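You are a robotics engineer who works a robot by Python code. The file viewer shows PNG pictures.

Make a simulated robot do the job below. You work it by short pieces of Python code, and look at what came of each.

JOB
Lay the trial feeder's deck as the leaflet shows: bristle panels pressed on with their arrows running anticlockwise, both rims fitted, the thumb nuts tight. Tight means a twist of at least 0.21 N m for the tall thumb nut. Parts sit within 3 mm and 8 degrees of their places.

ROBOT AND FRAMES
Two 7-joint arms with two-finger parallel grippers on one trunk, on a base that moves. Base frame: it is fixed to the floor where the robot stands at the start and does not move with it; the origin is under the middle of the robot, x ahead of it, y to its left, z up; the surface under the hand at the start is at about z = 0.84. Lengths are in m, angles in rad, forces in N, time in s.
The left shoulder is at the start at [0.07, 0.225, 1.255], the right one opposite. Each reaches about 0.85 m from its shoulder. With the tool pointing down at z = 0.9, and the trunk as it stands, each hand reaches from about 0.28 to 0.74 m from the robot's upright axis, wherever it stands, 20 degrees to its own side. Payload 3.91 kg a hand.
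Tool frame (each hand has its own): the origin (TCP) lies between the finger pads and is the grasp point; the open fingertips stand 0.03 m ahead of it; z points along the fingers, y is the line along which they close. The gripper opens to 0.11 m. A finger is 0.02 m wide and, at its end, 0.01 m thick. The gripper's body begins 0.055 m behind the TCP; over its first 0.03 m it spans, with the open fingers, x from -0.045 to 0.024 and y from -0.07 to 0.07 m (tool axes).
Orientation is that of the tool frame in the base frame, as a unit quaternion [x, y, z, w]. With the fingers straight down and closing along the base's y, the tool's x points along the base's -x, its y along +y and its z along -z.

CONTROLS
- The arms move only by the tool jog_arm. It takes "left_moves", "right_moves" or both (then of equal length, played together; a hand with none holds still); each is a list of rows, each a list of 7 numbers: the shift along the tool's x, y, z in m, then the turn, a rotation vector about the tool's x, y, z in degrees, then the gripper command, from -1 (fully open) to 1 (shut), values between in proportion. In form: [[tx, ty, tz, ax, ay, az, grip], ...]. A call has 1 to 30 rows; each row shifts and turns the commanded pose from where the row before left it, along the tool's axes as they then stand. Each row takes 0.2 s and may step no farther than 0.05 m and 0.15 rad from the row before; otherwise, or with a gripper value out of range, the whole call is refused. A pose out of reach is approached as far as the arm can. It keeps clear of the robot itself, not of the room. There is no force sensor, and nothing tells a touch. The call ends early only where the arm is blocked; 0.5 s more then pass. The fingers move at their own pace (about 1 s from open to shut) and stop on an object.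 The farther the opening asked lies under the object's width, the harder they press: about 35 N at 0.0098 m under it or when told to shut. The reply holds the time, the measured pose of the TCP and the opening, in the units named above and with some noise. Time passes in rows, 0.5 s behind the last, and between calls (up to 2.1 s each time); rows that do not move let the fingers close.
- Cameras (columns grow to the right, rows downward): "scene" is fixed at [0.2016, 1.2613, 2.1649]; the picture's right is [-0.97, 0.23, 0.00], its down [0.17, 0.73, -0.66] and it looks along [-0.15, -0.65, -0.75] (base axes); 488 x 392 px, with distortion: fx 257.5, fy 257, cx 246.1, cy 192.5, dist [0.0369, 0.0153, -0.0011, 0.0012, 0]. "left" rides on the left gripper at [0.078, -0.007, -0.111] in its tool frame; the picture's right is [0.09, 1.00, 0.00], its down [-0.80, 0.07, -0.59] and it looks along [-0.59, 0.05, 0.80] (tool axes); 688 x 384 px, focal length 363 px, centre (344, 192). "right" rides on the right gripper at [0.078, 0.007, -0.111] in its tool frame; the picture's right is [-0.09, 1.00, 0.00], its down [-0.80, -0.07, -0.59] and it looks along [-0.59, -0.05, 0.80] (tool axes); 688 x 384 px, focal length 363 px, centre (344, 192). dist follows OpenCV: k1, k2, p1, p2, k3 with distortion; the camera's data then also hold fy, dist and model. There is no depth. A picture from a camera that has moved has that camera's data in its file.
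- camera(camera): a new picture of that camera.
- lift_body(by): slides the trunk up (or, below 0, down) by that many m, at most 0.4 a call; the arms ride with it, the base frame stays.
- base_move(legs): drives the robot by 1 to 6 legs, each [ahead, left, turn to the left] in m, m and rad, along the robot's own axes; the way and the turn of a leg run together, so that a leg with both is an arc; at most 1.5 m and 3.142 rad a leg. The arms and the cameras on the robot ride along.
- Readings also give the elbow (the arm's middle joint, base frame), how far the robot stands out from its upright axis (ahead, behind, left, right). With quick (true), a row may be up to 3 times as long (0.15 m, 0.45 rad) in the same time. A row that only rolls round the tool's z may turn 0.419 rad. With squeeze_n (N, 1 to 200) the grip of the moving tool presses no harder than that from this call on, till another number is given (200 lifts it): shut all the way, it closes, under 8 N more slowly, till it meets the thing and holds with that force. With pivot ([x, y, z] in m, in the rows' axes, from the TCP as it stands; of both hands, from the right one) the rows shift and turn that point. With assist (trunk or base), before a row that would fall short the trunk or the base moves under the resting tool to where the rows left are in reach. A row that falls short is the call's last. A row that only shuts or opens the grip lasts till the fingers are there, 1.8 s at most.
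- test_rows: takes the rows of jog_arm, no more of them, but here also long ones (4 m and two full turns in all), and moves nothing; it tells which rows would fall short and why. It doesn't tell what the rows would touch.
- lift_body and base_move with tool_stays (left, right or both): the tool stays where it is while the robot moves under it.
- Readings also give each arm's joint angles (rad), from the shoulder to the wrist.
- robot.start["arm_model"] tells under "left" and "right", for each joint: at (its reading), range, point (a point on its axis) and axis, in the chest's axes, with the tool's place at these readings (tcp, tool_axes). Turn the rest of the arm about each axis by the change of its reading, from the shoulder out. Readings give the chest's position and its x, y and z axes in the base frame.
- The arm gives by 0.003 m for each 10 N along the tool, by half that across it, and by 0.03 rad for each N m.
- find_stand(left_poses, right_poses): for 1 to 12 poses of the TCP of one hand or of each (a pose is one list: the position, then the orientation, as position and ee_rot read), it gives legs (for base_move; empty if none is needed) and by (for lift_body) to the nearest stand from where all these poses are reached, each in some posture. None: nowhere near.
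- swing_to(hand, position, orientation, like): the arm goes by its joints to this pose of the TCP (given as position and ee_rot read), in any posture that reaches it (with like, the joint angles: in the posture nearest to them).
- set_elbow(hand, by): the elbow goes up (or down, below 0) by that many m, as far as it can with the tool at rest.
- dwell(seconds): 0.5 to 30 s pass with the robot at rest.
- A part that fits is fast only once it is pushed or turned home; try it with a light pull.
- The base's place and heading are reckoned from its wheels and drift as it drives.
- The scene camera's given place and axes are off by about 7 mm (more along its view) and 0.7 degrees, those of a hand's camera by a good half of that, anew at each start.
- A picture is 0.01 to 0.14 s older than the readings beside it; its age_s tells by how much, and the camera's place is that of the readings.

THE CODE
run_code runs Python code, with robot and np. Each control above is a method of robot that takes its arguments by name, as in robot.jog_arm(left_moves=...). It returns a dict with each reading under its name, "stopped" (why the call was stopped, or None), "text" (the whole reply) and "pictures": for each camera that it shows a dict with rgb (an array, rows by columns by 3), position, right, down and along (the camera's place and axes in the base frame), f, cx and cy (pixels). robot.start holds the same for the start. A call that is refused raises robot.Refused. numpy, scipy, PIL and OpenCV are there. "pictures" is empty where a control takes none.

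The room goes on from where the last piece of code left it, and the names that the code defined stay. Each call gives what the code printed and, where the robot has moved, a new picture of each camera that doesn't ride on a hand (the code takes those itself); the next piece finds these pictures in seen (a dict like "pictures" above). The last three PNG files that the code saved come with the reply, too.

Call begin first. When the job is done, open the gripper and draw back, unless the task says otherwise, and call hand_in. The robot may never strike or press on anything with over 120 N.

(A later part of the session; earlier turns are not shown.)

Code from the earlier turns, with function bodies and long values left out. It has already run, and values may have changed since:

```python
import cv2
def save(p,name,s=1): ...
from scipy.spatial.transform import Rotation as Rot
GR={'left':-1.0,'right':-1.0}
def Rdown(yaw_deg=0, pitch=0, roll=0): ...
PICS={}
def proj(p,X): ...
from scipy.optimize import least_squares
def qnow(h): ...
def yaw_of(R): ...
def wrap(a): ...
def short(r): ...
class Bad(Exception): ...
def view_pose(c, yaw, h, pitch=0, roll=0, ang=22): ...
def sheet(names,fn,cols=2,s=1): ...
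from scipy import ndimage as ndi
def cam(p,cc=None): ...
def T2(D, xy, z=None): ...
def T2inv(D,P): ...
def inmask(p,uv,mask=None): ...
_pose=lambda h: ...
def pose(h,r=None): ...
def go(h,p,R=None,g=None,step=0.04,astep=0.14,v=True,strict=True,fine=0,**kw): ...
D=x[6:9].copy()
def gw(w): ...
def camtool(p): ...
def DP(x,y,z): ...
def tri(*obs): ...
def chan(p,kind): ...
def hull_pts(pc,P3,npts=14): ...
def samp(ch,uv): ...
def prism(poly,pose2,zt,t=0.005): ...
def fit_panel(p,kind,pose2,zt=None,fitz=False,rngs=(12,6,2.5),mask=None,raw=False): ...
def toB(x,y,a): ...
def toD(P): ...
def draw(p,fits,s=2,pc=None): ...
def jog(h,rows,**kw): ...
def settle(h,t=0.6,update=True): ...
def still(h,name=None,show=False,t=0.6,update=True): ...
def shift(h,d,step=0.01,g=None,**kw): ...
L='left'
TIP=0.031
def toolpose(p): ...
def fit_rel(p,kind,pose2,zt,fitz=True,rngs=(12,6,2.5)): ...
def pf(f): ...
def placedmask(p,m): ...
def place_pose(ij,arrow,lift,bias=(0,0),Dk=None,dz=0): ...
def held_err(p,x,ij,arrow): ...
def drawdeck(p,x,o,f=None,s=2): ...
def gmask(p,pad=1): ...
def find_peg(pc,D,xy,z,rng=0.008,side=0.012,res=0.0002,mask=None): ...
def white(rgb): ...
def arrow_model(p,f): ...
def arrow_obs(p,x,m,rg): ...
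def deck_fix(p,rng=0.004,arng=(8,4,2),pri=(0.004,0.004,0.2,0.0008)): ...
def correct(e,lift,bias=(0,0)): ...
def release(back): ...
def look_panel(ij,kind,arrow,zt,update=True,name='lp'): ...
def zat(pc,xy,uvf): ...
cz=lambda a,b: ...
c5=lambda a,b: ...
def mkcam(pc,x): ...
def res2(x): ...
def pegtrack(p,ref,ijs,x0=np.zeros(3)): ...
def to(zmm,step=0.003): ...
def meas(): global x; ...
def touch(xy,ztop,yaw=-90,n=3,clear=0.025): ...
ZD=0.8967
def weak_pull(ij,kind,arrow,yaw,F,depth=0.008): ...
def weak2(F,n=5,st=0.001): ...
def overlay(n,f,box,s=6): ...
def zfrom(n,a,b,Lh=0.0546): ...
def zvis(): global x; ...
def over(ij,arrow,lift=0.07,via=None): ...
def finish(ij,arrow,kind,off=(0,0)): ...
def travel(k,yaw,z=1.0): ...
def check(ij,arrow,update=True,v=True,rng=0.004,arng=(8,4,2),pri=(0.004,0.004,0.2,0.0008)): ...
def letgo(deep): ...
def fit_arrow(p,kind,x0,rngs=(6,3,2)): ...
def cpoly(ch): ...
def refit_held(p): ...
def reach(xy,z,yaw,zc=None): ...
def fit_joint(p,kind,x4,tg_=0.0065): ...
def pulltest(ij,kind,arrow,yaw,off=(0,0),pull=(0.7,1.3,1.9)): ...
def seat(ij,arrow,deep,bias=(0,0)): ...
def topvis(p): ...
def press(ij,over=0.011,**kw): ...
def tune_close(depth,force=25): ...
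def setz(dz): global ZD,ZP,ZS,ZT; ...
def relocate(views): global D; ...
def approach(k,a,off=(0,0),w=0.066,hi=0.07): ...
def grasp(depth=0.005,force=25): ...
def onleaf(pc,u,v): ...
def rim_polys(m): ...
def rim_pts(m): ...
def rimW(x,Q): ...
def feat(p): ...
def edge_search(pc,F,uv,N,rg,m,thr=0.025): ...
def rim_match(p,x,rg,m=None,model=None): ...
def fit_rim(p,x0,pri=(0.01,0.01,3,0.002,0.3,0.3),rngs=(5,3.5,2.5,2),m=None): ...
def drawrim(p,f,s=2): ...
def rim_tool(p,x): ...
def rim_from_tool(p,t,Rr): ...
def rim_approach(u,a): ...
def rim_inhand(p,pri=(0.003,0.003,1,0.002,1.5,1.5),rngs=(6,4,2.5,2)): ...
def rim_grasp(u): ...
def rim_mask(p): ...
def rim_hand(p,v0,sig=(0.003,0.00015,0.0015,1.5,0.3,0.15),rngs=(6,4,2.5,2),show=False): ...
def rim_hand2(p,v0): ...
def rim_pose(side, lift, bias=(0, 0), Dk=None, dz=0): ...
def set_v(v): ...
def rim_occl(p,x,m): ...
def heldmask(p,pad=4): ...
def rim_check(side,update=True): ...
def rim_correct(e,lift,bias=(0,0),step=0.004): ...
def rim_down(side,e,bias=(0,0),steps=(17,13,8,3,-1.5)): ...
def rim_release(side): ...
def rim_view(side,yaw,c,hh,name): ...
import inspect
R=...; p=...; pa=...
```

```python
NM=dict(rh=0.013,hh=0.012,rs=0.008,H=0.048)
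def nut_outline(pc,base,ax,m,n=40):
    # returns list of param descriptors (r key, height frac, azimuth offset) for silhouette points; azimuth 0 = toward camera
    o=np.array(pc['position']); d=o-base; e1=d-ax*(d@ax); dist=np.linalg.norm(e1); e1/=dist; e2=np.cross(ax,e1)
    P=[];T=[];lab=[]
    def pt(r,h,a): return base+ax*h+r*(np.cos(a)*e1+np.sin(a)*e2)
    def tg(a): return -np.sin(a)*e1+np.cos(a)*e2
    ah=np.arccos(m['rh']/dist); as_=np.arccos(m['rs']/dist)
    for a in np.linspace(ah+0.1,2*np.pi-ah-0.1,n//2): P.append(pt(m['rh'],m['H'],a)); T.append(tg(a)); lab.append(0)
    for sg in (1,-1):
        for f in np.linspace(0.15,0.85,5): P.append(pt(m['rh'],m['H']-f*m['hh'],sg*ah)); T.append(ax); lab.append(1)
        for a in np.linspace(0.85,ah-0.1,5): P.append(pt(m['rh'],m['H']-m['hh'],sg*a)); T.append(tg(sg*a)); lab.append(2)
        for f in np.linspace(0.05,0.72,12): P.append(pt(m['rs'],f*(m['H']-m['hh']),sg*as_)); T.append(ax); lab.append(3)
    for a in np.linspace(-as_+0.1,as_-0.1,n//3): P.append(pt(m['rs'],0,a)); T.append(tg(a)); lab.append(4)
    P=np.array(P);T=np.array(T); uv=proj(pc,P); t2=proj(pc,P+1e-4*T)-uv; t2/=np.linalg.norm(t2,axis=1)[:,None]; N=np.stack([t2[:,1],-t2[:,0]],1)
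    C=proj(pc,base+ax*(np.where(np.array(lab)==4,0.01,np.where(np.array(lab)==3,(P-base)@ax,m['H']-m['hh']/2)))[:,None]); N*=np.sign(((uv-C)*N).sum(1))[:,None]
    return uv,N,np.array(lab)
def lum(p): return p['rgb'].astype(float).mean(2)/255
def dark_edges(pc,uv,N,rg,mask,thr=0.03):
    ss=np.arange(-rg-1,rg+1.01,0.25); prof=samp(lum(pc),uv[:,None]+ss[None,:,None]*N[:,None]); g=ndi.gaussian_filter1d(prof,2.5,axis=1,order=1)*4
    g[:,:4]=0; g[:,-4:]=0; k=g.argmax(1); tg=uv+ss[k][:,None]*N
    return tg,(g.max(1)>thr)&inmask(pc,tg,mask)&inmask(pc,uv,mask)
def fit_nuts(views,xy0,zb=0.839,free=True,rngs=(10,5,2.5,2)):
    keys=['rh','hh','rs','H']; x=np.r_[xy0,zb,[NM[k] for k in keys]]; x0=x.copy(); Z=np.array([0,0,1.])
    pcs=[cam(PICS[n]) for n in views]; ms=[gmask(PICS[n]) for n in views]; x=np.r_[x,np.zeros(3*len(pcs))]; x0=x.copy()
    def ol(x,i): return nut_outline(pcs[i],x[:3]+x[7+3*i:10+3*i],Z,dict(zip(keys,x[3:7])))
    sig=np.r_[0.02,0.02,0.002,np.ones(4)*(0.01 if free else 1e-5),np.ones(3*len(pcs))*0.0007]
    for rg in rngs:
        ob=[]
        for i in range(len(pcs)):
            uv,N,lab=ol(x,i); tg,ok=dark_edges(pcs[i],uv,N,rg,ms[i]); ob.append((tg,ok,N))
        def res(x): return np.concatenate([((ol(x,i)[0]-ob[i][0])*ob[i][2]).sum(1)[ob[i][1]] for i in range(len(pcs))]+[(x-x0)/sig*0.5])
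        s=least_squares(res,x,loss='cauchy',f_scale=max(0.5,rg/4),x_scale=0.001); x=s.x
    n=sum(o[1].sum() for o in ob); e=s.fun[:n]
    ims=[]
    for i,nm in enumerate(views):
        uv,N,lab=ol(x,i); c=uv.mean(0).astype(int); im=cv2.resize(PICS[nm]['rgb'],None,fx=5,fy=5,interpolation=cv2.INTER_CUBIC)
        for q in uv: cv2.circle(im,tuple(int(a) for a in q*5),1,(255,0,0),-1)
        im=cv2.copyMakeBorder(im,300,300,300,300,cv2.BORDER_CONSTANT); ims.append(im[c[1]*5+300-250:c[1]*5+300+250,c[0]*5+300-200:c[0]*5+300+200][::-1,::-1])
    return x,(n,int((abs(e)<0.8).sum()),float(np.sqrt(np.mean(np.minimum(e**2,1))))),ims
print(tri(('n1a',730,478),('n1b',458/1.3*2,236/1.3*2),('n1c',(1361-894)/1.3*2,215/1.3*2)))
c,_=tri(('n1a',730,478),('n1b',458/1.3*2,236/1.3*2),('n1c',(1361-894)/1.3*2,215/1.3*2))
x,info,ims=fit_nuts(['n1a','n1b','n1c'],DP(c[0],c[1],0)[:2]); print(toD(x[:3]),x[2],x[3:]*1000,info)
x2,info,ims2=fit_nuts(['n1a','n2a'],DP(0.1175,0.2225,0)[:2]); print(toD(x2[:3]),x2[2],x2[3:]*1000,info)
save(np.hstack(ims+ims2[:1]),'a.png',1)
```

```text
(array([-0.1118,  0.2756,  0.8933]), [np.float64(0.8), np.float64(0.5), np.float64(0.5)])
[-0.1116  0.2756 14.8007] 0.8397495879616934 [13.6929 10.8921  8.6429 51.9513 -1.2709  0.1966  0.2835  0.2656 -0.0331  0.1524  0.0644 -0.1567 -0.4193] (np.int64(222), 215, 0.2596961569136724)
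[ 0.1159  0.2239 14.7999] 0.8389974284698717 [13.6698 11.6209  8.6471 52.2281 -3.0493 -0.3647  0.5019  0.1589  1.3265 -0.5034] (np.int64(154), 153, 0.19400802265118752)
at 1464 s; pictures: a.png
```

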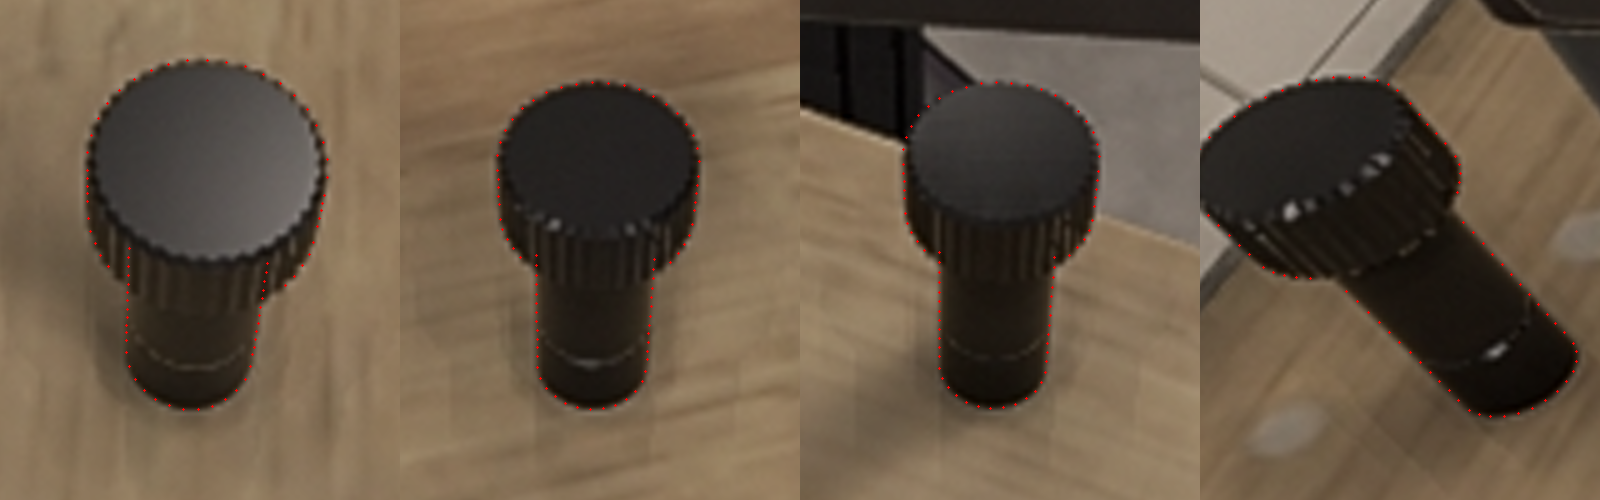

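```python
NM.update(rh=0.0137,hh=0.0113,rs=0.00865,H=0.0523)
ZB=0.8392
def fit_nut(p,b0,sig=(0.005,0.005,0.0007,0.3,0.3),rngs=(7,4,2.5,2),pc=None,use=(0,1,2,3,4),ax0=None,mask=None):
    # b0: nut base point in the frame of pc; returns base, axis
    pc=cam(p) if pc is None else pc; m=gmask(p,2) if mask is None else mask; ax0=np.array([0,0,1.]) if ax0 is None else np.array(ax0,float); x0=np.r_[b0,0,0]; x=x0.copy()
    def ba(x):
        ax=ax0+np.r_[np.radians(x[3:5]),0]; ax/=np.linalg.norm(ax); top=x[:3]+ax0*(NM['H']-0.006); return top-ax*(NM['H']-0.006),ax
    ol=lambda x:nut_outline(pc,*ba(x),NM)
    for rg in rngs:
        uv,N,lab=ol(x); tg,ok=dark_edges(pc,uv,N,rg,m,0.018); ok&=np.isin(lab,use)
        s=least_squares(lambda x:np.r_[((ol(x)[0]-tg)*N).sum(1)[ok]/0.6,(x-x0)/sig],x,loss='cauchy',f_scale=max(1,rg/2.5),x_scale=[.001,.001,.001,1,1]); x=s.x
    e=s.fun[:ok.sum()]*0.6; b,ax=ba(x)
    return dict(b=b,ax=ax,x=x,n=int(ok.sum()),inl=int((abs(e)<0.8).sum()),rms=round(float(np.sqrt(np.mean(np.minimum(e**2,1)))),2) if ok.sum() else 9,uv=ol(x)[0],tg=tg[ok],p=p)
def drawnut(f,w=130,h=150,s=4,gain=1.6):
    uv=f['uv']; c=uv.mean(0).astype(int); im=cv2.resize(np.clip(f['p']['rgb'].astype(float)*gain,0,255).astype(np.uint8),None,fx=s,fy=s,interpolation=cv2.INTER_CUBIC)
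    for q in uv: cv2.circle(im,tuple(int(a) for a in q*s),1,(255,0,0),-1)
    for q in f['tg']: cv2.circle(im,tuple(int(a) for a in q*s),1,(0,255,255),-1)
    B=100*s; im=cv2.copyMakeBorder(im,B,B,B,B,cv2.BORDER_CONSTANT); return np.ascontiguousarray(im[c[1]*s+B-h*s//2:c[1]*s+B+h*s//2,c[0]*s+B-w*s//2:c[0]*s+B+w*s//2][::-1,::-1])
GD=0.0125  # grip depth under the head's top
NUT={}
def in_tool(p,X):
    t,R=toolpose(p); return R.inv().apply(X-t)
def nut_approach(xy,yaw):
    b=DP(*xy,ZB); R=Rdown(D[2]+yaw); ims=[]
    for hgt in (0.04,0.008):
        go(L,b+[0,0,NM['H']+TIP+hgt],R,g=gw(0.05),step=0.03,v=False); p=still(L,'na')
        f=fit_nut(p,b); b=np.r_[f['b'][:2],ZB]; print(toD(b)[:2],'z %.4f'%f['b'][2],f['inl'],f['n'],f['rms'],'in tool',(in_tool(p,f['b'])*1000).round(1)); ims.append(drawnut(f))
    go(L,b+[0,0,NM['H']+TIP-GD],R,step=0.008,v=False); p=still(L,'na2'); f=fit_nut(p,b); bt=in_tool(p,f['b']); print(toD(f['b'])[:2],'z %.4f'%f['b'][2],f['inl'],f['n'],f['rms'],'in tool',(bt*1000).round(1)); ims.append(drawnut(f))
    NUT.update(b=f['b'],bt=bt); save(np.hstack(ims),'z.png',1)
go(L,DP(-0.05,0.28,0.99),Rdown(D[2]-30),v=False)
nut_approach((-0.1116,0.2756),0); print(qnow(L))
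```

```text
[-0.1124  0.2769] z 0.8372 65 76 0.46 in tool [  0.7  -0.6 124.9]
[-0.1109  0.2763] z 0.8371 66 76 0.46 in tool [-0.6 -0.9 92.9]
[-0.1121  0.276 ] z 0.8381 65 76 0.49 in tool [ 0.9 -0.5 71.8]
[ 1.148  1.901 -2.157  1.958 -0.586 -0.19   1.906]
at 1472 s; pictures: scene, z.png
```

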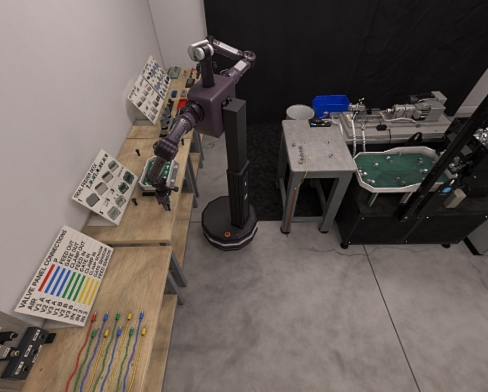

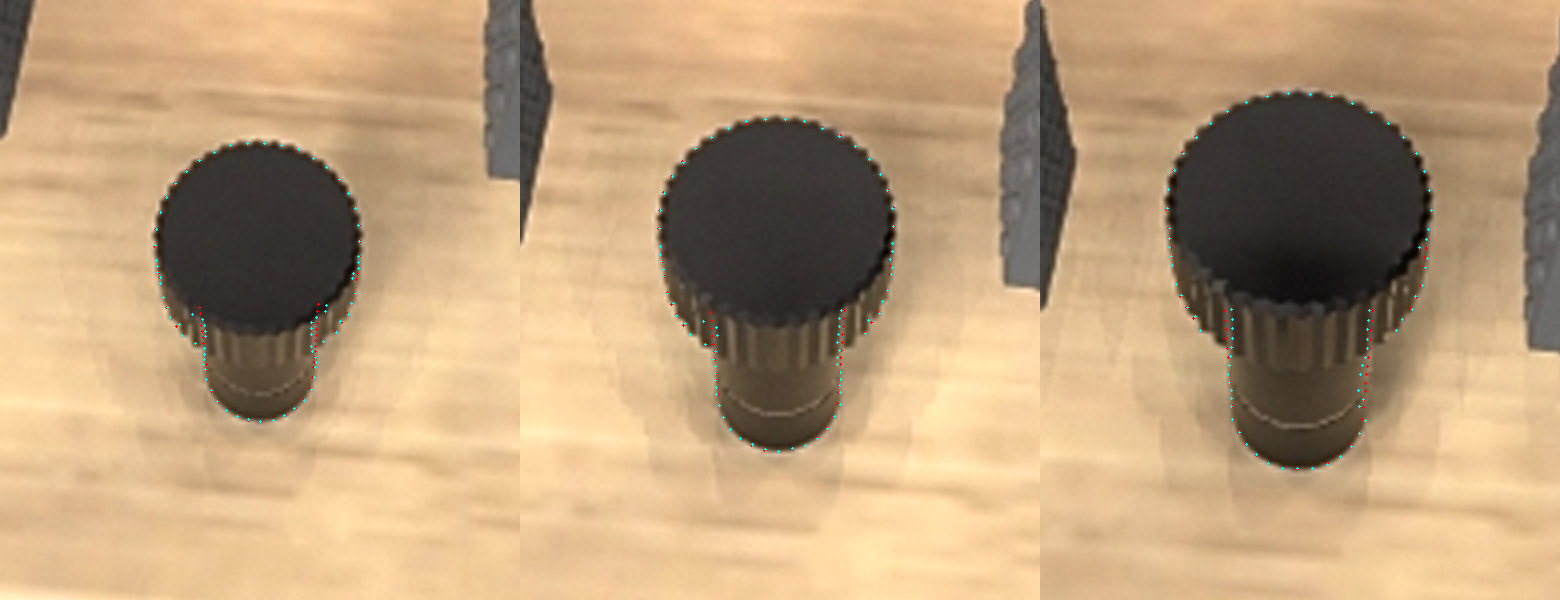

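```python
src=inspect.getsource(nut_outline).replace("np.linspace(0.05,0.72,12)","np.linspace(0.05,0.38,9)"); exec(src)
x,info,ims=fit_nuts(['n1a','n1b','n1c','na','na2'],DP(-0.1116,0.2756,0)[:2]); print(toD(x[:3]),x[2],(x[3:7]*1000).round(2),(x[7:]*1000).round(1).reshape(-1,3),info)
NM.update(zip(['rh','hh','rs','H'],x[3:7]))
p=PICS['na2']; f=fit_nut(p,np.r_[x[:2],ZB]); bt=in_tool(p,f['b']); print(f['b'][2],f['inl'],f['n'],f['rms'],(bt*1000).round(2))
save(np.hstack(ims[1:]),'a.png',1)
```

```text
[-0.1117  0.2758 14.8005] 0.8395360822893884 [13.67 10.92  8.71 51.68] [[-1.2  0.   0.9]
 [ 0.3 -0.2  0.7]
 [ 0.1 -0.4 -0.1]
 [ 0.6  0.3 -1.3]
 [-0.8  0.2 -0.3]] (np.int64(338), 331, 0.2516959762213006)
0.8391411108582804 60 69 0.43 [ 1.22 -0.52 70.78]
at 1472 s; pictures: a.png
```

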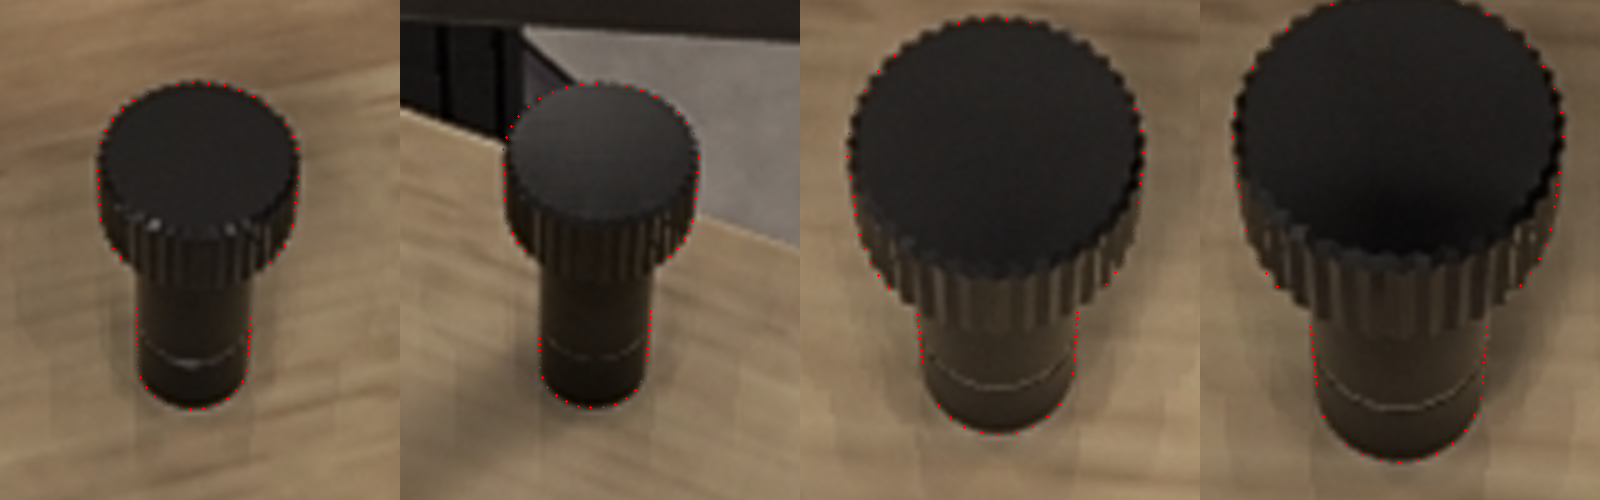

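```python
def nut_hand(p,bt,sig=(0.001,0.0004,0.0006,1.5,0.7),rngs=(4,2.5,2),use=(0,2,3,4)):
    f=fit_nut(p,bt,sig,rngs,pc=camtool(p),use=use,ax0=[0,0,-1.]); print('in hand: base',(f['b']*1000).round(2),'head',(f['x'][:3]*1000).round(2),'tilt',f['x'][3:].round(2),f['inl'],f['n'],f['rms'],'w',p['w']); return f
def nut_centre():
    for it in range(3):
        p=still(L,'na2'); f=fit_nut(p,NUT['b']); bt=in_tool(p,f['b']); print('in tool',(bt*1000).round(2),f['inl'],f['n'],f['rms']); NUT.update(b=f['b'],bt=bt)
        if abs(bt[0])<0.0004 and abs(bt[1])<0.0005 or it==2: break
        jog(L,[[bt[0],bt[1],0,0,0,0,gw(0.04)]])
def nut_grasp(F=15):
    jog(L,[[0,0,0,0,0,0,gw(0.033)]]); jog(L,[[0,0,0,0,0,0,1]],squeeze_n=F); p=still(L,'ng0',update=False,t=1.0); bt=NUT['bt']*[1,0,1]; f0=nut_hand(p,bt)
    shift(L,[0,0,0.03],0.006); p=still(L,'ng1'); f=nut_hand(p,f0['x'][:3]); NUT.update(bt=f['b'],ax=f['ax'],x=f['x']); save(np.hstack([drawnut(f0),drawnut(f)]),'z.png',1)
nut_centre(); nut_grasp()
```

```text
in tool [ 1.15 -0.51 71.12] 63 71 0.43
in tool [ 1.18 -0.3  70.2 ] 66 71 0.38
in tool [-0.63  0.3  70.08] 65 70 0.36
in hand: base [-1.03  0.51 70.24] head [-0.85  0.29 70.24] tilt [ 0.23 -0.28] 44 47 0.37 w 0.0264
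in hand: base [-1.07  0.45 70.33] head [-0.98  0.18 70.33] tilt [ 0.11 -0.33] 48 48 0.2 w 0.0264
at 1480 s; pictures: scene, z.png
```

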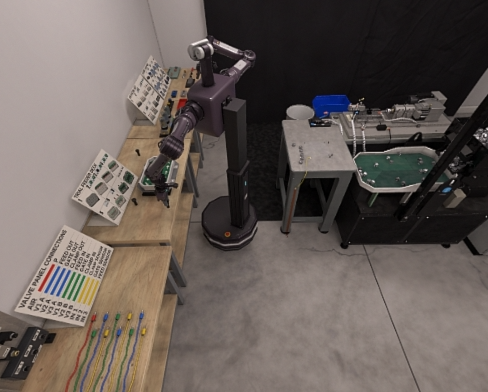

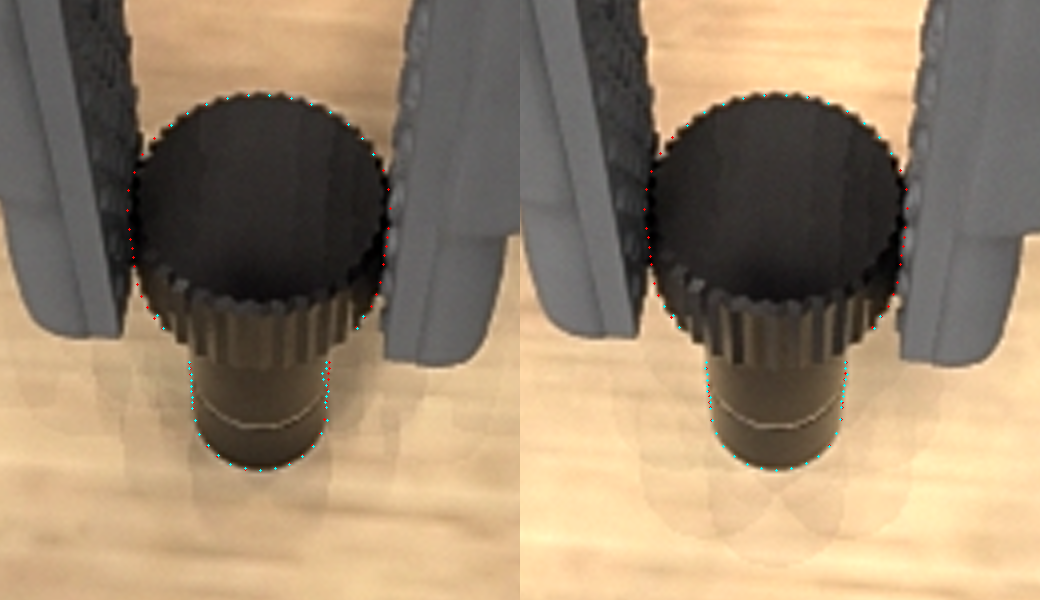

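```python
SX,SY=0.1063,0.070; ZSTUD=0.018; ZLUG=0.005
def nut_pose(s,h,yaw):
    R=Rdown(D[2]+yaw); return DP(s[0]*SX,s[1]*SY,ZD+h)-R.apply(NUT['bt']),R
def nut_check(s,update=True,t=0.6,name='nchk',v=True):
    p=still(L,name,update=update,t=t); x,o=deck_fix(p,pri=(0.003,0.003,0.3,0.001)); tp,R=toolpose(p); b=tp+R.apply(NUT['bt'])
    e=np.r_[(T2inv(x[:3],b)[0]-[s[0]*SX,s[1]*SY])*1000,(b[2]-ZD-x[3])*1000]; e0=np.r_[(T2inv(D,b)[0]-[s[0]*SX,s[1]*SY])*1000,(b[2]-ZD)*1000]
    if v: print('err',e.round(2),'(by readings',e0.round(1),') give %.1f'%((_pose(L)[0][2]-pose(L)[0][2])*1000),'dyaw %.2f'%(x[2]-D[2]),[(a[0],a[2],a[3]) for a in o])
    NUT['last']=(p,x,o); return e
shift(L,[0,0,1.03-pose(L)[0][2]],0.02)
S=(-1,1); pp,RR=nut_pose(S,0.06,0); go(L,pp,RR,step=0.03)
e=nut_check(S)
r=robot.test_rows(left_moves=[[0,0,0.045,0,0,0,1]]+[[0,0,0,0,0,20,1]]*17); print(r['text'])
save(np.ascontiguousarray(NUT['last'][0]['rgb'][::-1,::-1]),'z.png',2)
```

```text
left [ 0.4181 -0.0675  1.0258] dev [ 0.3  0.7 -0.6] rdev [-0.2   0.26 -0.18] w 0.0264 q [ 1.18  1.59 -1.68  2.44 -1.23 -0.36  2.79]
err [-0.84 -0.78 60.27] (by readings [ 0.3  0.  60.3] ) give -0.1 dyaw 0.05 [((0, -2), 32, 0.37), ((-1, 0), 32, 0.35), ((-1, -1), 32, 0.35), ((-1, -2), 33, 0.24)]
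every row is in reach
at 1485 s; pictures: scene, z.png
```

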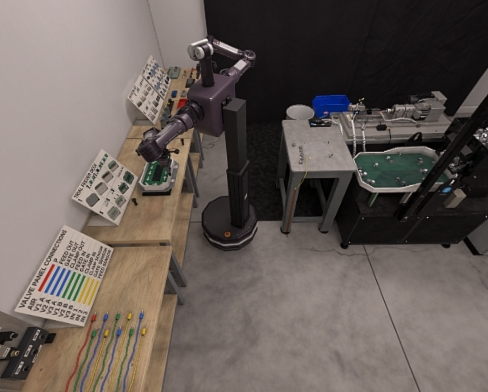

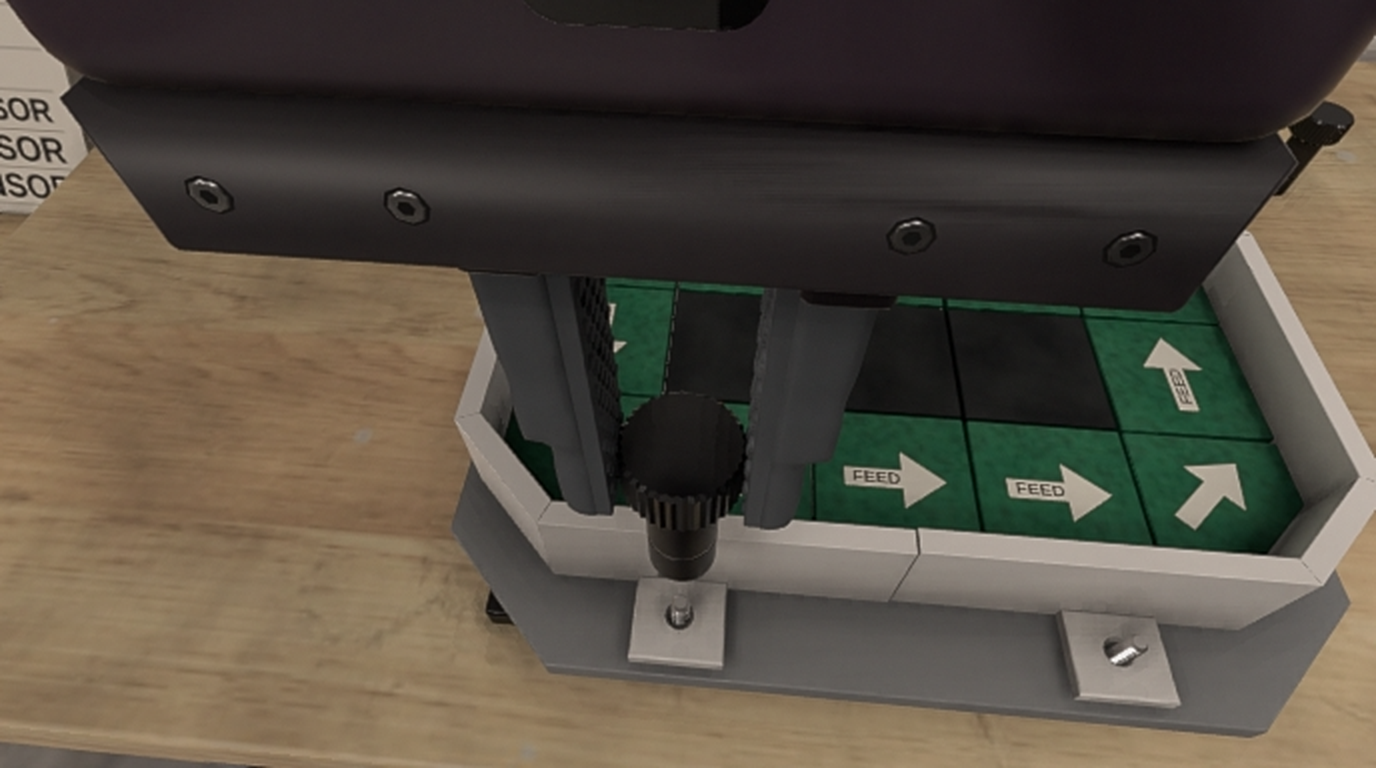

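```python
def drawstud(p,x,s,w=60,h=60,sc=10,nut=True):
    pc=cam(p); a=np.linspace(0,2*np.pi,24,endpoint=False); circ=np.stack([np.cos(a),np.sin(a)],1); c=np.array([s[0]*SX,s[1]*SY])
    im=cv2.resize(np.clip(p['rgb'].astype(float)*1.3,0,255).astype(np.uint8),None,fx=sc,fy=sc,interpolation=cv2.INTER_CUBIC)
    for r,z,col in [(0.003,ZSTUD,(255,0,0)),(0.0045,ZLUG,(0,255,0))]:
        for q in proj(pc,T2(x[:3],c+circ*r,ZD+x[3]+z)): cv2.circle(im,tuple(int(k) for k in q*sc),1,col,-1)
    c=proj(pc,T2(x[:3],c,ZD+x[3]+0.015))[0].astype(int); B=100*sc; im=cv2.copyMakeBorder(im,B,B,B,B,cv2.BORDER_CONSTANT)
    return np.ascontiguousarray(im[c[1]*sc+B-h*sc//2:c[1]*sc+B+h*sc//2,c[0]*sc+B-w*sc//2:c[0]*sc+B+w*sc//2][::-1,::-1])
p,x,o=NUT['last']; save(np.hstack([drawstud(p,x,(-1,1)),drawstud(p,x,(-1,-1))]),'z.png',1)
```

```text
at 1485 s; pictures: z.png
```

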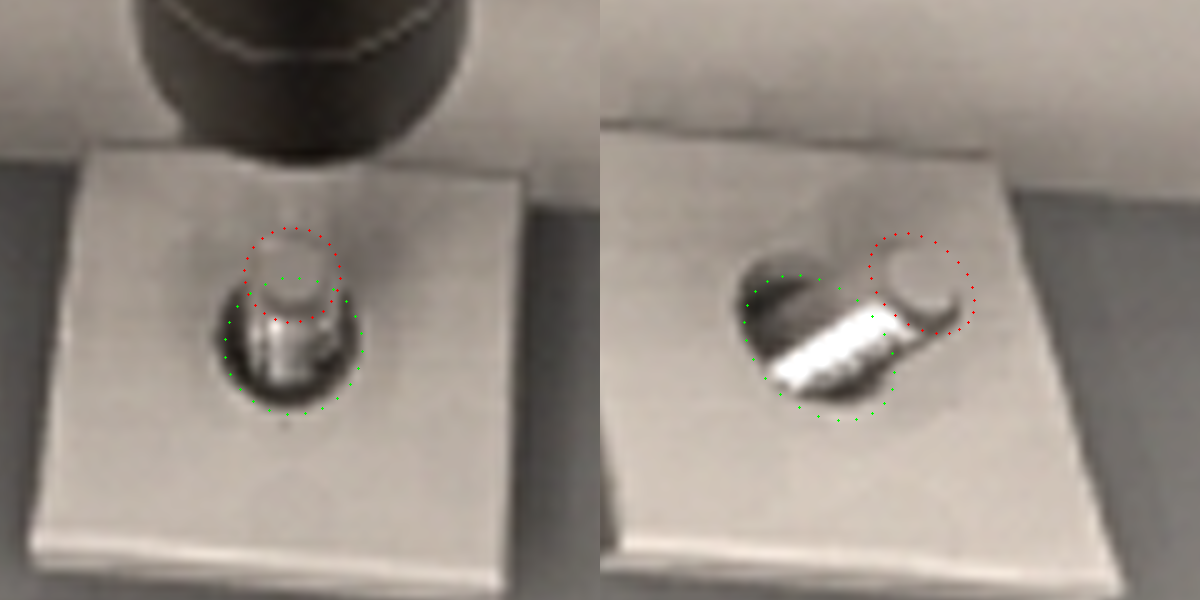

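```python
def nut_correct(e,h,step=0.004,gain=1.0):
    d=T2((0,0,D[2]),[-gain*e[0]/1000,-gain*e[1]/1000],(h-e[2])/1000)[0]; shift(L,d,step)
nut_correct(e,30); e=nut_check(S)
nut_correct(e,23); e=nut_check(S)
nut_correct(e,20,0.002); e=nut_check(S)
nut_correct(e,17,0.0015,0.7); e=nut_check(S,False); f=nut_hand(NUT['last'][0],NUT['x'][:3])
for k in range(2):
    shift(L,[0,0,-0.002],0.001); e=nut_check(S,False); f=nut_hand(NUT['last'][0],NUT['x'][:3])
p,x,o=NUT['last']; save(np.hstack([drawstud(p,x,S),drawnut(f)]),'z.png',1)
```

```text
err [-0.15  1.09 30.47] (by readings [ 0.9  1.8 29.8] ) give 0.5 dyaw -0.03 [((0, -2), 25, 0.4), ((-1, 0), 32, 0.31), ((-1, -1), 32, 0.32), ((-1, -2), 33, 0.26)]
err [-0.   -0.34 23.29] (by readings [ 0.4  0.2 22.2] ) give 0.2 dyaw -0.12 [((0, -2), 25, 0.34), ((-1, 1), 5, 0.31), ((-1, 0), 32, 0.35), ((-1, -1), 32, 0.36), ((-1, -2), 33, 0.22)]
err [-0.81 -0.1  20.17] (by readings [ 1.  -0.5 18.4] ) give 1.0 dyaw -0.09 [((0, -2), 24, 0.39), ((-1, 1), 10, 0.68), ((-1, 0), 32, 0.33), ((-1, -1), 32, 0.34), ((-1, -2), 33, 0.25)]
err [-0.15 -0.47 16.42] (by readings [-1.3  0.7 16.2] ) give 1.0 dyaw -0.03 [((0, -2), 23, 0.35), ((-1, 1), 13, 0.84), ((-1, 0), 32, 0.34), ((-1, -1), 32, 0.32), ((-1, -2), 33, 0.23)]
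in hand: base [-1.18  0.51 70.73] head [-1.15  0.34 70.73] tilt [ 0.04 -0.22] 41 48 0.52 w 0.0264
err [-0.1  -0.03 15.  ] (by readings [ 1.7 -0.  13.9] ) give 1.2 dyaw -0.06 [((0, -2), 23, 0.4), ((-1, 1), 15, 0.72), ((-1, 0), 32, 0.34), ((-1, -1), 32, 0.33), ((-1, -2), 33, 0.22)]
in hand: base [-1.22  0.56 70.68] head [-1.19  0.23 70.68] tilt [ 0.04 -0.41] 37 48 0.54 w 0.0264
err [-0.43  0.16 12.02] (by readings [-0.1  0.8 12.1] ) give -0.4 dyaw -0.08 [((0, -2), 23, 0.35), ((-1, 1), 15, 0.39), ((-1, 0), 32, 0.34), ((-1, -1), 32, 0.33), ((-1, -2), 31, 0.26)]
in hand: base [-1.46  0.37 71.98] head [-1.58  0.34 71.98] tilt [-0.15 -0.04] 35 49 0.62 w 0.0266
at 1494 s; pictures: scene, z.png
```

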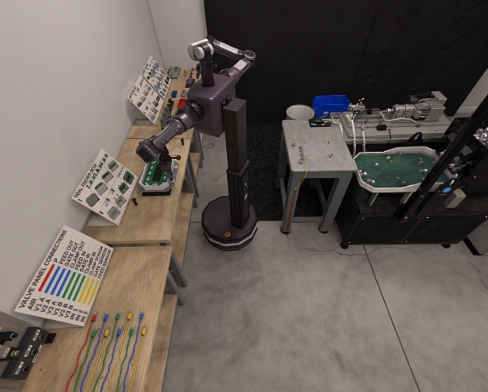

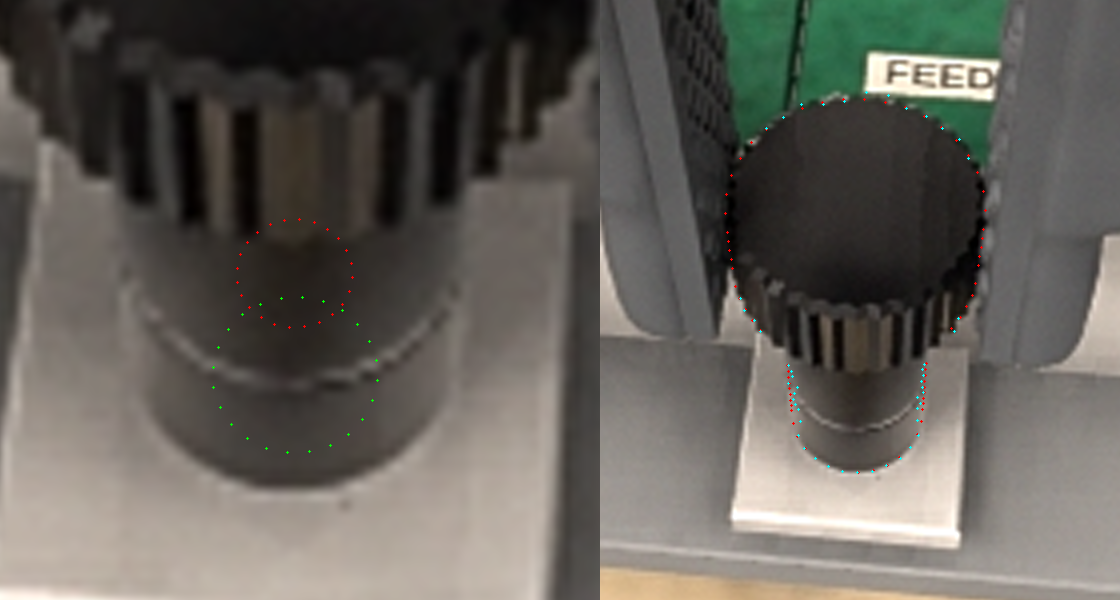

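```python
h=12
for k in range(6):
    shift(L,[0,0,-0.0015],0.001); h-=1.5; e=nut_check(S,False); f=nut_hand(NUT['last'][0],NUT['x'][:3],sig=(0.0002,0.0002,0.002,0.5,0.5))
    print('cmd h',h)
    if e[2]-h>2.0: break
p,x,o=NUT['last']; save(np.hstack([drawstud(p,x,S),drawnut(f)]),'z.png',1)
```

```text
err [-0.48  0.15 12.01] (by readings [-0.1  0.8 12.1] ) give 1.1 dyaw -0.09 [((0, -2), 23, 0.38), ((-1, 1), 15, 0.37), ((-1, 0), 32, 0.36), ((-1, -1), 32, 0.3), ((-1, -2), 31, 0.26)]
in hand: base [-1.22  0.35 71.26] head [-1.06  0.22 71.26] tilt [ 0.2  -0.17] 30 48 0.65 w 0.0266
cmd h 10.5
err [-0.4   0.12 11.96] (by readings [-0.1  0.8 12. ] ) give 2.5 dyaw -0.08 [((0, -2), 23, 0.39), ((-1, 1), 15, 0.38), ((-1, 0), 32, 0.33), ((-1, -1), 32, 0.34), ((-1, -2), 31, 0.26)]
in hand: base [-1.2   0.33 71.28] head [-1.05  0.24 71.29] tilt [ 0.19 -0.12] 31 49 0.63 w 0.0266
cmd h 9.0
at 1497 s; pictures: scene, z.png
```

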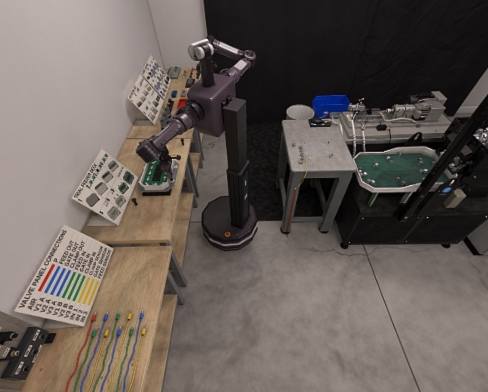

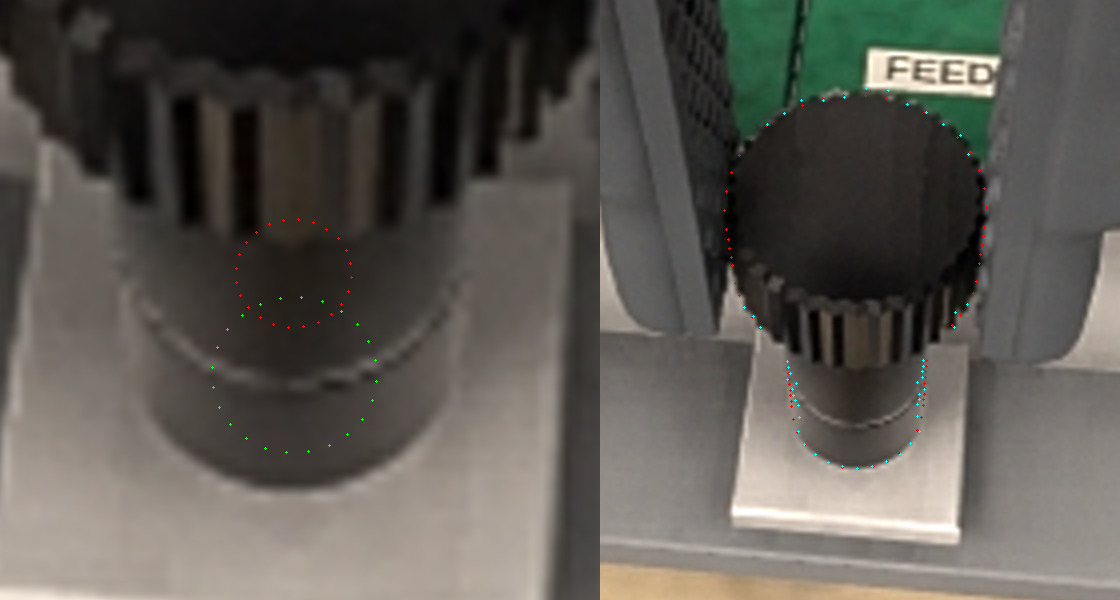

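```python
def roll(deg,dz=0,piv=(0,0),g=1,st=8.0,**kw):
    # clockwise from above = + about tool z ; dz = down (m)
    n=int(np.ceil(abs(deg)/st)); a=deg/n; c=np.r_[piv,0]; t=c-Rot.from_euler('z',a,degrees=True).apply(c)
    rows=[[t[0],t[1],dz/n,0,0,a,g]]*n
    for i in range(0,n,30):
        r=jog(L,rows[i:i+30],**kw)
        if r['stopped'] or short(r): raise Bad()
    return r
def turn_state(s,name='nchk',t=0.6):
    e=nut_check(s,False,t,name,v=False); p,x,o=NUT['last']; tp,R=toolpose(p); pc,Rc=pose(L); raw=_pose(L)
    lag=wrap((yaw_of(R)-(x[2]-D[2]))-yaw_of(Rc)); lagr=wrap(yaw_of(raw[1])-yaw_of(Rc)); cm=np.r_[T2inv(D,pc+Rc.apply(NUT['bt']))[0]-[s[0]*SX,s[1]*SY],(pc+Rc.apply(NUT['bt']))[2]-ZD]*1000
    print('yaw %6.1f j7 %6.3f'%(wrap(yaw_of(Rc)-D[2]),qnow(L)[6]),'e',e.round(1),'cmd',cm.round(1),'zread %.1f'%((raw[0]+raw[1].apply(NUT['bt']))[2]*1000-ZD*1000),'lag cam %.2f read %.2f'%(lag,lagr),'w',p['w'],'pts',sum(a[2] for a in o))
    return e,lag,cm
shift(L,[0,0,0.001],0.001); turn_state(S); ims=[]
for k in range(4):
    roll(80,0.0002,(-0.0011,0.0003)); turn_state(S); p,x,o=NUT['last']; f=nut_hand(p,NUT['x'][:3],sig=(0.0005,0.0003,0.002,0.5,0.5)); ims.append(drawnut(f,110,150))
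print(qnow(L)); save(np.hstack(ims),'z.png',1)
```

```text
yaw    0.3 j7  2.693 e [-0.4  0.1 11.9] cmd [ 1.1 -0.2 10.1] zread 11.6 lag cam 0.00 read 0.01 w 0.0266 pts 133
yaw  -79.7 j7  1.295 e [ 0.3  0.5 11.6] cmd [ 1.2 -0.3  9.9] zread 11.0 lag cam -0.06 read -0.14 w 0.0266 pts 144
in hand: base [-0.75  0.09 70.55] head [-0.75  0.1  70.55] tilt [-0.01  0.01] 38 42 0.35 w 0.0266
yaw -159.7 j7 -0.101 e [ 0.4 -0.2 11.1] cmd [ 1.2 -0.4  9.7] zread 11.8 lag cam -0.12 read -0.25 w 0.0265 pts 114
in hand: base [-1.53  0.22 70.79] head [-1.02  0.25 70.79] tilt [0.64 0.04] 28 36 0.55 w 0.0265
yaw  120.3 j7 -1.491 e [ 0.1 -0.5 11.6] cmd [ 1.  -0.4  9.5] zread 10.5 lag cam -0.28 read -0.32 w 0.0265 pts 101
in hand: base [-0.82  0.33 70.21] head [-0.97  0.17 70.21] tilt [-0.18 -0.21] 37 42 0.44 w 0.0265
yaw   40.3 j7 -2.896 e [-0.4  0.1 10.7] cmd [ 1.  -0.2  9.3] zread 10.2 lag cam -0.30 read -0.31 w 0.0265 pts 121
in hand: base [-0.95  0.13 70.59] head [-1.16  0.23 70.59] tilt [-0.27  0.12] 32 41 0.57 w 0.0265
[ 0.902  1.504 -1.578  2.318 -1.066 -0.471 -2.896]
at 1509 s; pictures: scene, z.png
```

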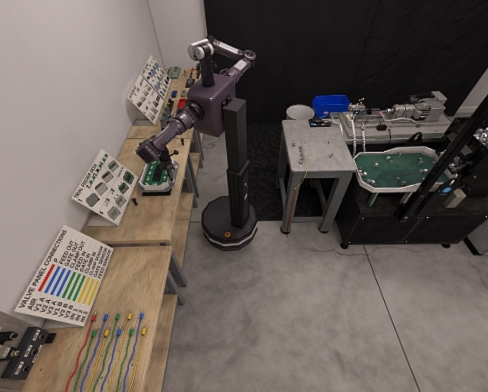

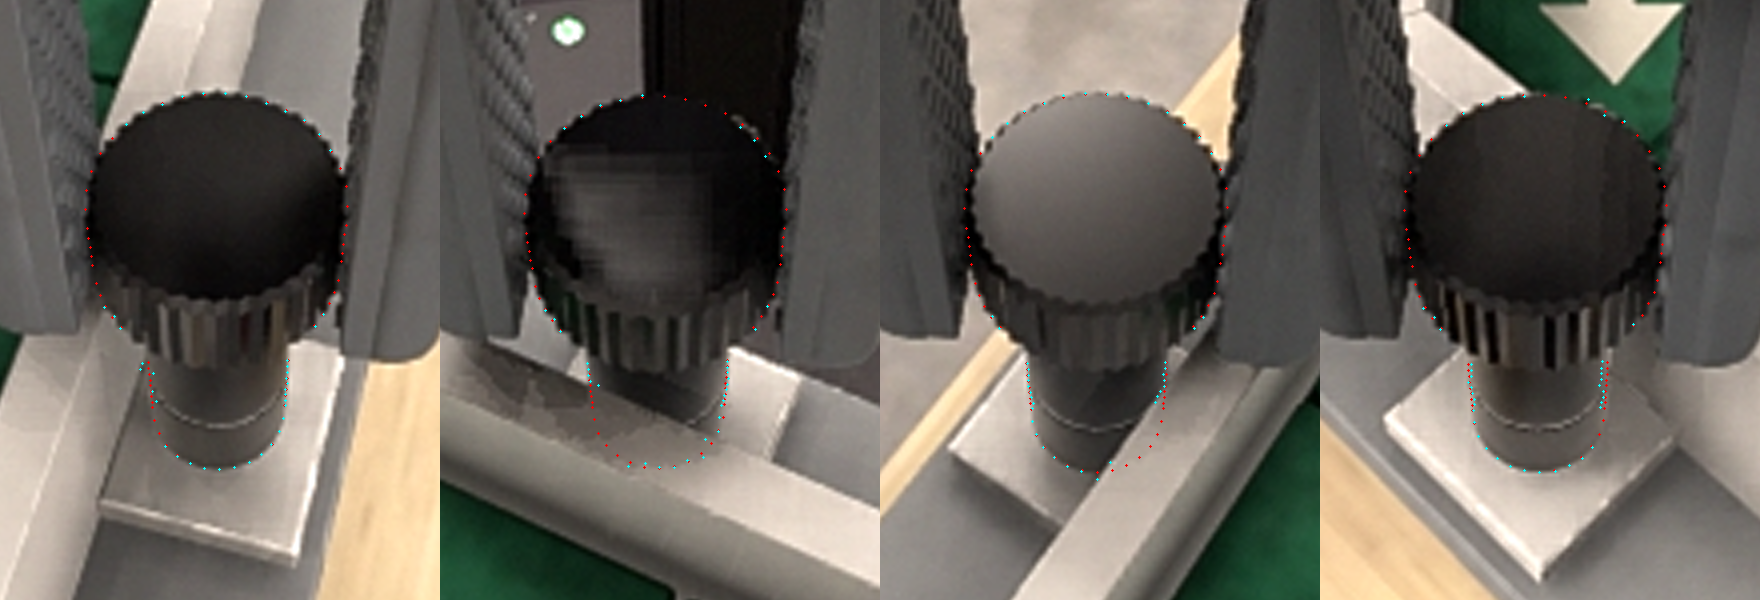

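```python
def nut_see(s,h,name='ns',update=False,t=0.6):
    # nut standing on the stud, fingers open: place of the nut in the tool, and its height over the deck
    p=still(L,name,update=update,t=t); x,o=deck_fix(p,pri=(0.003,0.003,0.3,0.001)); b0=T2(x[:3],[s[0]*SX,s[1]*SY],ZD+x[3]+h/1000)[0]
    f=fit_nut(p,b0,(0.0003,0.0005,0.002,0.1,0.1),(4,2.5,2)); bt=in_tool(p,f['b']); b0t=in_tool(p,b0)
    print('nut in tool',(bt*1000).round(2),'stud axis in tool',(b0t[:2]*1000).round(2),'h %.1f'%((f['b'][2]-ZD-x[3])*1000),f['inl'],f['n'],f['rms']); NUT['last']=(p,x,o)
    return f,bt,(f['b'][2]-ZD-x[3])*1000
shift(L,[0,0,0.0012],0.001); turn_state(S)
jog(L,[[0,0,0,0,0,0,gw(0.037)]]); turn_state(S,t=0.8); f1,bt,h=nut_see(S,10.5)
roll(-320,0,(0,0),gw(0.037),st=20); turn_state(S); f2,bt,h=nut_see(S,10.5)
save(np.hstack([drawnut(f1),drawnut(f2)]),'z.png',1)
```

```text
yaw   40.3 j7 -2.894 e [-0.4  0.1 10.8] cmd [ 1.  -0.2 10.5] zread 10.2 lag cam -0.23 read -0.31 w 0.0265 pts 120
yaw   40.3 j7 -2.892 e [ 0.2  0.3 11.8] cmd [ 1.  -0.2 10.5] zread 12.0 lag cam -0.21 read -0.31 w 0.0375 pts 113
nut in tool [-0.43  0.37 71.41] stud axis in tool [-0.75  0.38] h 10.7 55 63 0.52
yaw    0.3 j7  2.684 e [ 1.  -0.4 11.5] cmd [ 1.5 -0.8 10.5] zread 12.3 lag cam -0.38 read -0.33 w 0.0375 pts 143
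nut in tool [ 0.24  0.93 71.59] stud axis in tool [0.05 0.8 ] h 10.2 47 67 0.62
at 1518 s; pictures: scene, z.png
```

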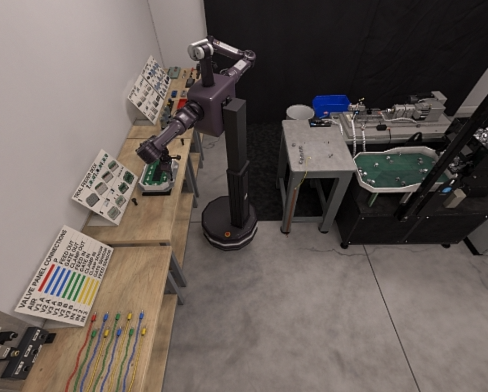

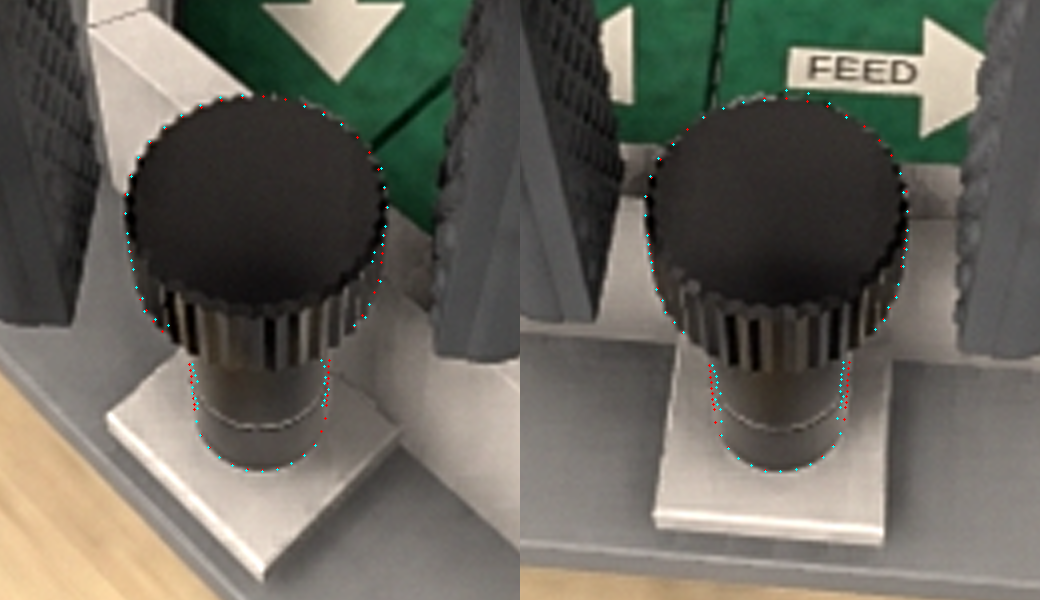

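```python
BZ=0.0708
def regrip(s,h,F=15):
    f,bt,h2=nut_see(s,h)
    d=bt-[0,0,BZ]; d[:2]*=0.7*(np.abs(d[:2])>0.0004); 
    if np.abs(d).max()>0.0003: jog(L,[[d[0],d[1],d[2],0,0,0,GR[L]]])
    jog(L,[[0,0,0,0,0,0,1]],squeeze_n=F); NUT['bt']=np.array([0,0,BZ]); e,lag,cm=turn_state(s,t=0.9); return e,lag,h2
def stroke(s,lag0,parts=(80,80,80,80),pitch=0.001,thr=0.3):
    tot=0
    for a in parts:
        roll(a,pitch*a/360); tot+=a; e,lag,cm=turn_state(s)
        if lag-lag0>thr: print('resistance'); return tot,e,lag,True
    return tot,e,lag,False
def windback(tot):
    jog(L,[[0,0,0,0,0,0,gw(0.037)]]); settle(L,0.5,False); roll(-tot,0,(0,0),gw(0.037),st=20)
h=10.3; ims=[]
for k in range(3):
    e,lag0,h=regrip(S,h); tot,e,lag,res=stroke(S,lag0); ims.append(drawstud(NUT['last'][0],NUT['last'][1],S,90,130,4))
    if res: break
    windback(tot); h-=0.9
save(np.hstack(ims),'z.png',1); print(qnow(L))
```

```text
nut in tool [ 0.18  0.99 71.62] stud axis in tool [0.   0.83] h 10.2 49 69 0.62
yaw    0.3 j7  2.686 e [-0.1 -0.2 10.4] cmd [ 0.4 -0.6  9.2] zread 10.1 lag cam -0.32 read -0.46 w 0.027 pts 135
yaw  -79.7 j7  1.292 e [-0.3  0.3 10.6] cmd [ 0.4 -0.6  9. ] zread 9.9 lag cam -0.04 read -0.05 w 0.027 pts 150
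yaw -159.7 j7 -0.108 e [0.1 0.2 9.8] cmd [ 0.4 -0.6  8.8] zread 9.7 lag cam -0.23 read -0.25 w 0.027 pts 112
yaw  120.3 j7 -1.511 e [ 0.3 -0.1 10.2] cmd [ 0.4 -0.6  8.5] zread 9.6 lag cam -0.39 read -0.48 w 0.027 pts 93
yaw   40.3 j7 -2.902 e [-0.1 -0.1  9.7] cmd [ 0.4 -0.6  8.3] zread 9.2 lag cam -0.05 read -0.09 w 0.027 pts 113
nut in tool [ 0.1   0.81 71.42] stud axis in tool [-0.33  0.68] h 9.8 44 64 0.62
yaw    0.3 j7  2.670 e [ 0.4 -0.3  9.2] cmd [ 0.4 -0.   7.7] zread 9.3 lag cam -0.23 read -0.22 w 0.0263 pts 134
yaw  -79.7 j7  1.274 e [-0.2 -0.2  9.6] cmd [ 0.4 -0.   7.5] zread 9.3 lag cam -0.43 read -0.38 w 0.0263 pts 147
yaw -159.7 j7 -0.117 e [-0.4  0.1  9. ] cmd [ 0.4 -0.   7.3] zread 9.1 lag cam -0.25 read -0.48 w 0.0263 pts 110
yaw  120.3 j7 -1.515 e [0.2 0.4 9.1] cmd [ 0.4 -0.   7. ] zread 8.6 lag cam -0.18 read -0.23 w 0.0261 pts 93
yaw   40.3 j7 -2.913 e [0.5 0.2 8.8] cmd [ 0.4 -0.   6.8] zread 8.4 lag cam -0.27 read -0.31 w 0.0261 pts 114
nut in tool [-0.24 -0.43 72.14] stud axis in tool [-0.47 -0.47] h 8.2 48 64 0.59
yaw    0.3 j7  2.672 e [-0.3 -0.3  8.2] cmd [ 0.4 -0.3  5.5] zread 8.7 lag cam -0.17 read -0.22 w 0.0265 pts 134
yaw  -79.7 j7  1.274 e [-0.3  0.3  8.1] cmd [ 0.4 -0.3  5.3] zread 8.5 lag cam -0.28 read -0.30 w 0.0265 pts 138
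yaw -159.7 j7 -0.113 e [0.1 0.1 7.3] cmd [ 0.4 -0.3  5. ] zread 8.3 lag cam 0.04 read -0.14 w 0.0265 pts 112
yaw  120.3 j7 -1.510 e [ 0.3 -0.1  8. ] cmd [ 0.4 -0.3  4.8] zread 7.3 lag cam -0.03 read -0.06 w 0.0265 pts 94
yaw   40.3 j7 -2.911 e [-0.2 -0.2  7.5] cmd [ 0.4 -0.3  4.6] zread 7.1 lag cam -0.26 read -0.31 w 0.0265 pts 117
[ 0.368  1.497 -1.035  2.309 -1.089 -0.482  2.672]
at 1582 s; pictures: scene, z.png
```

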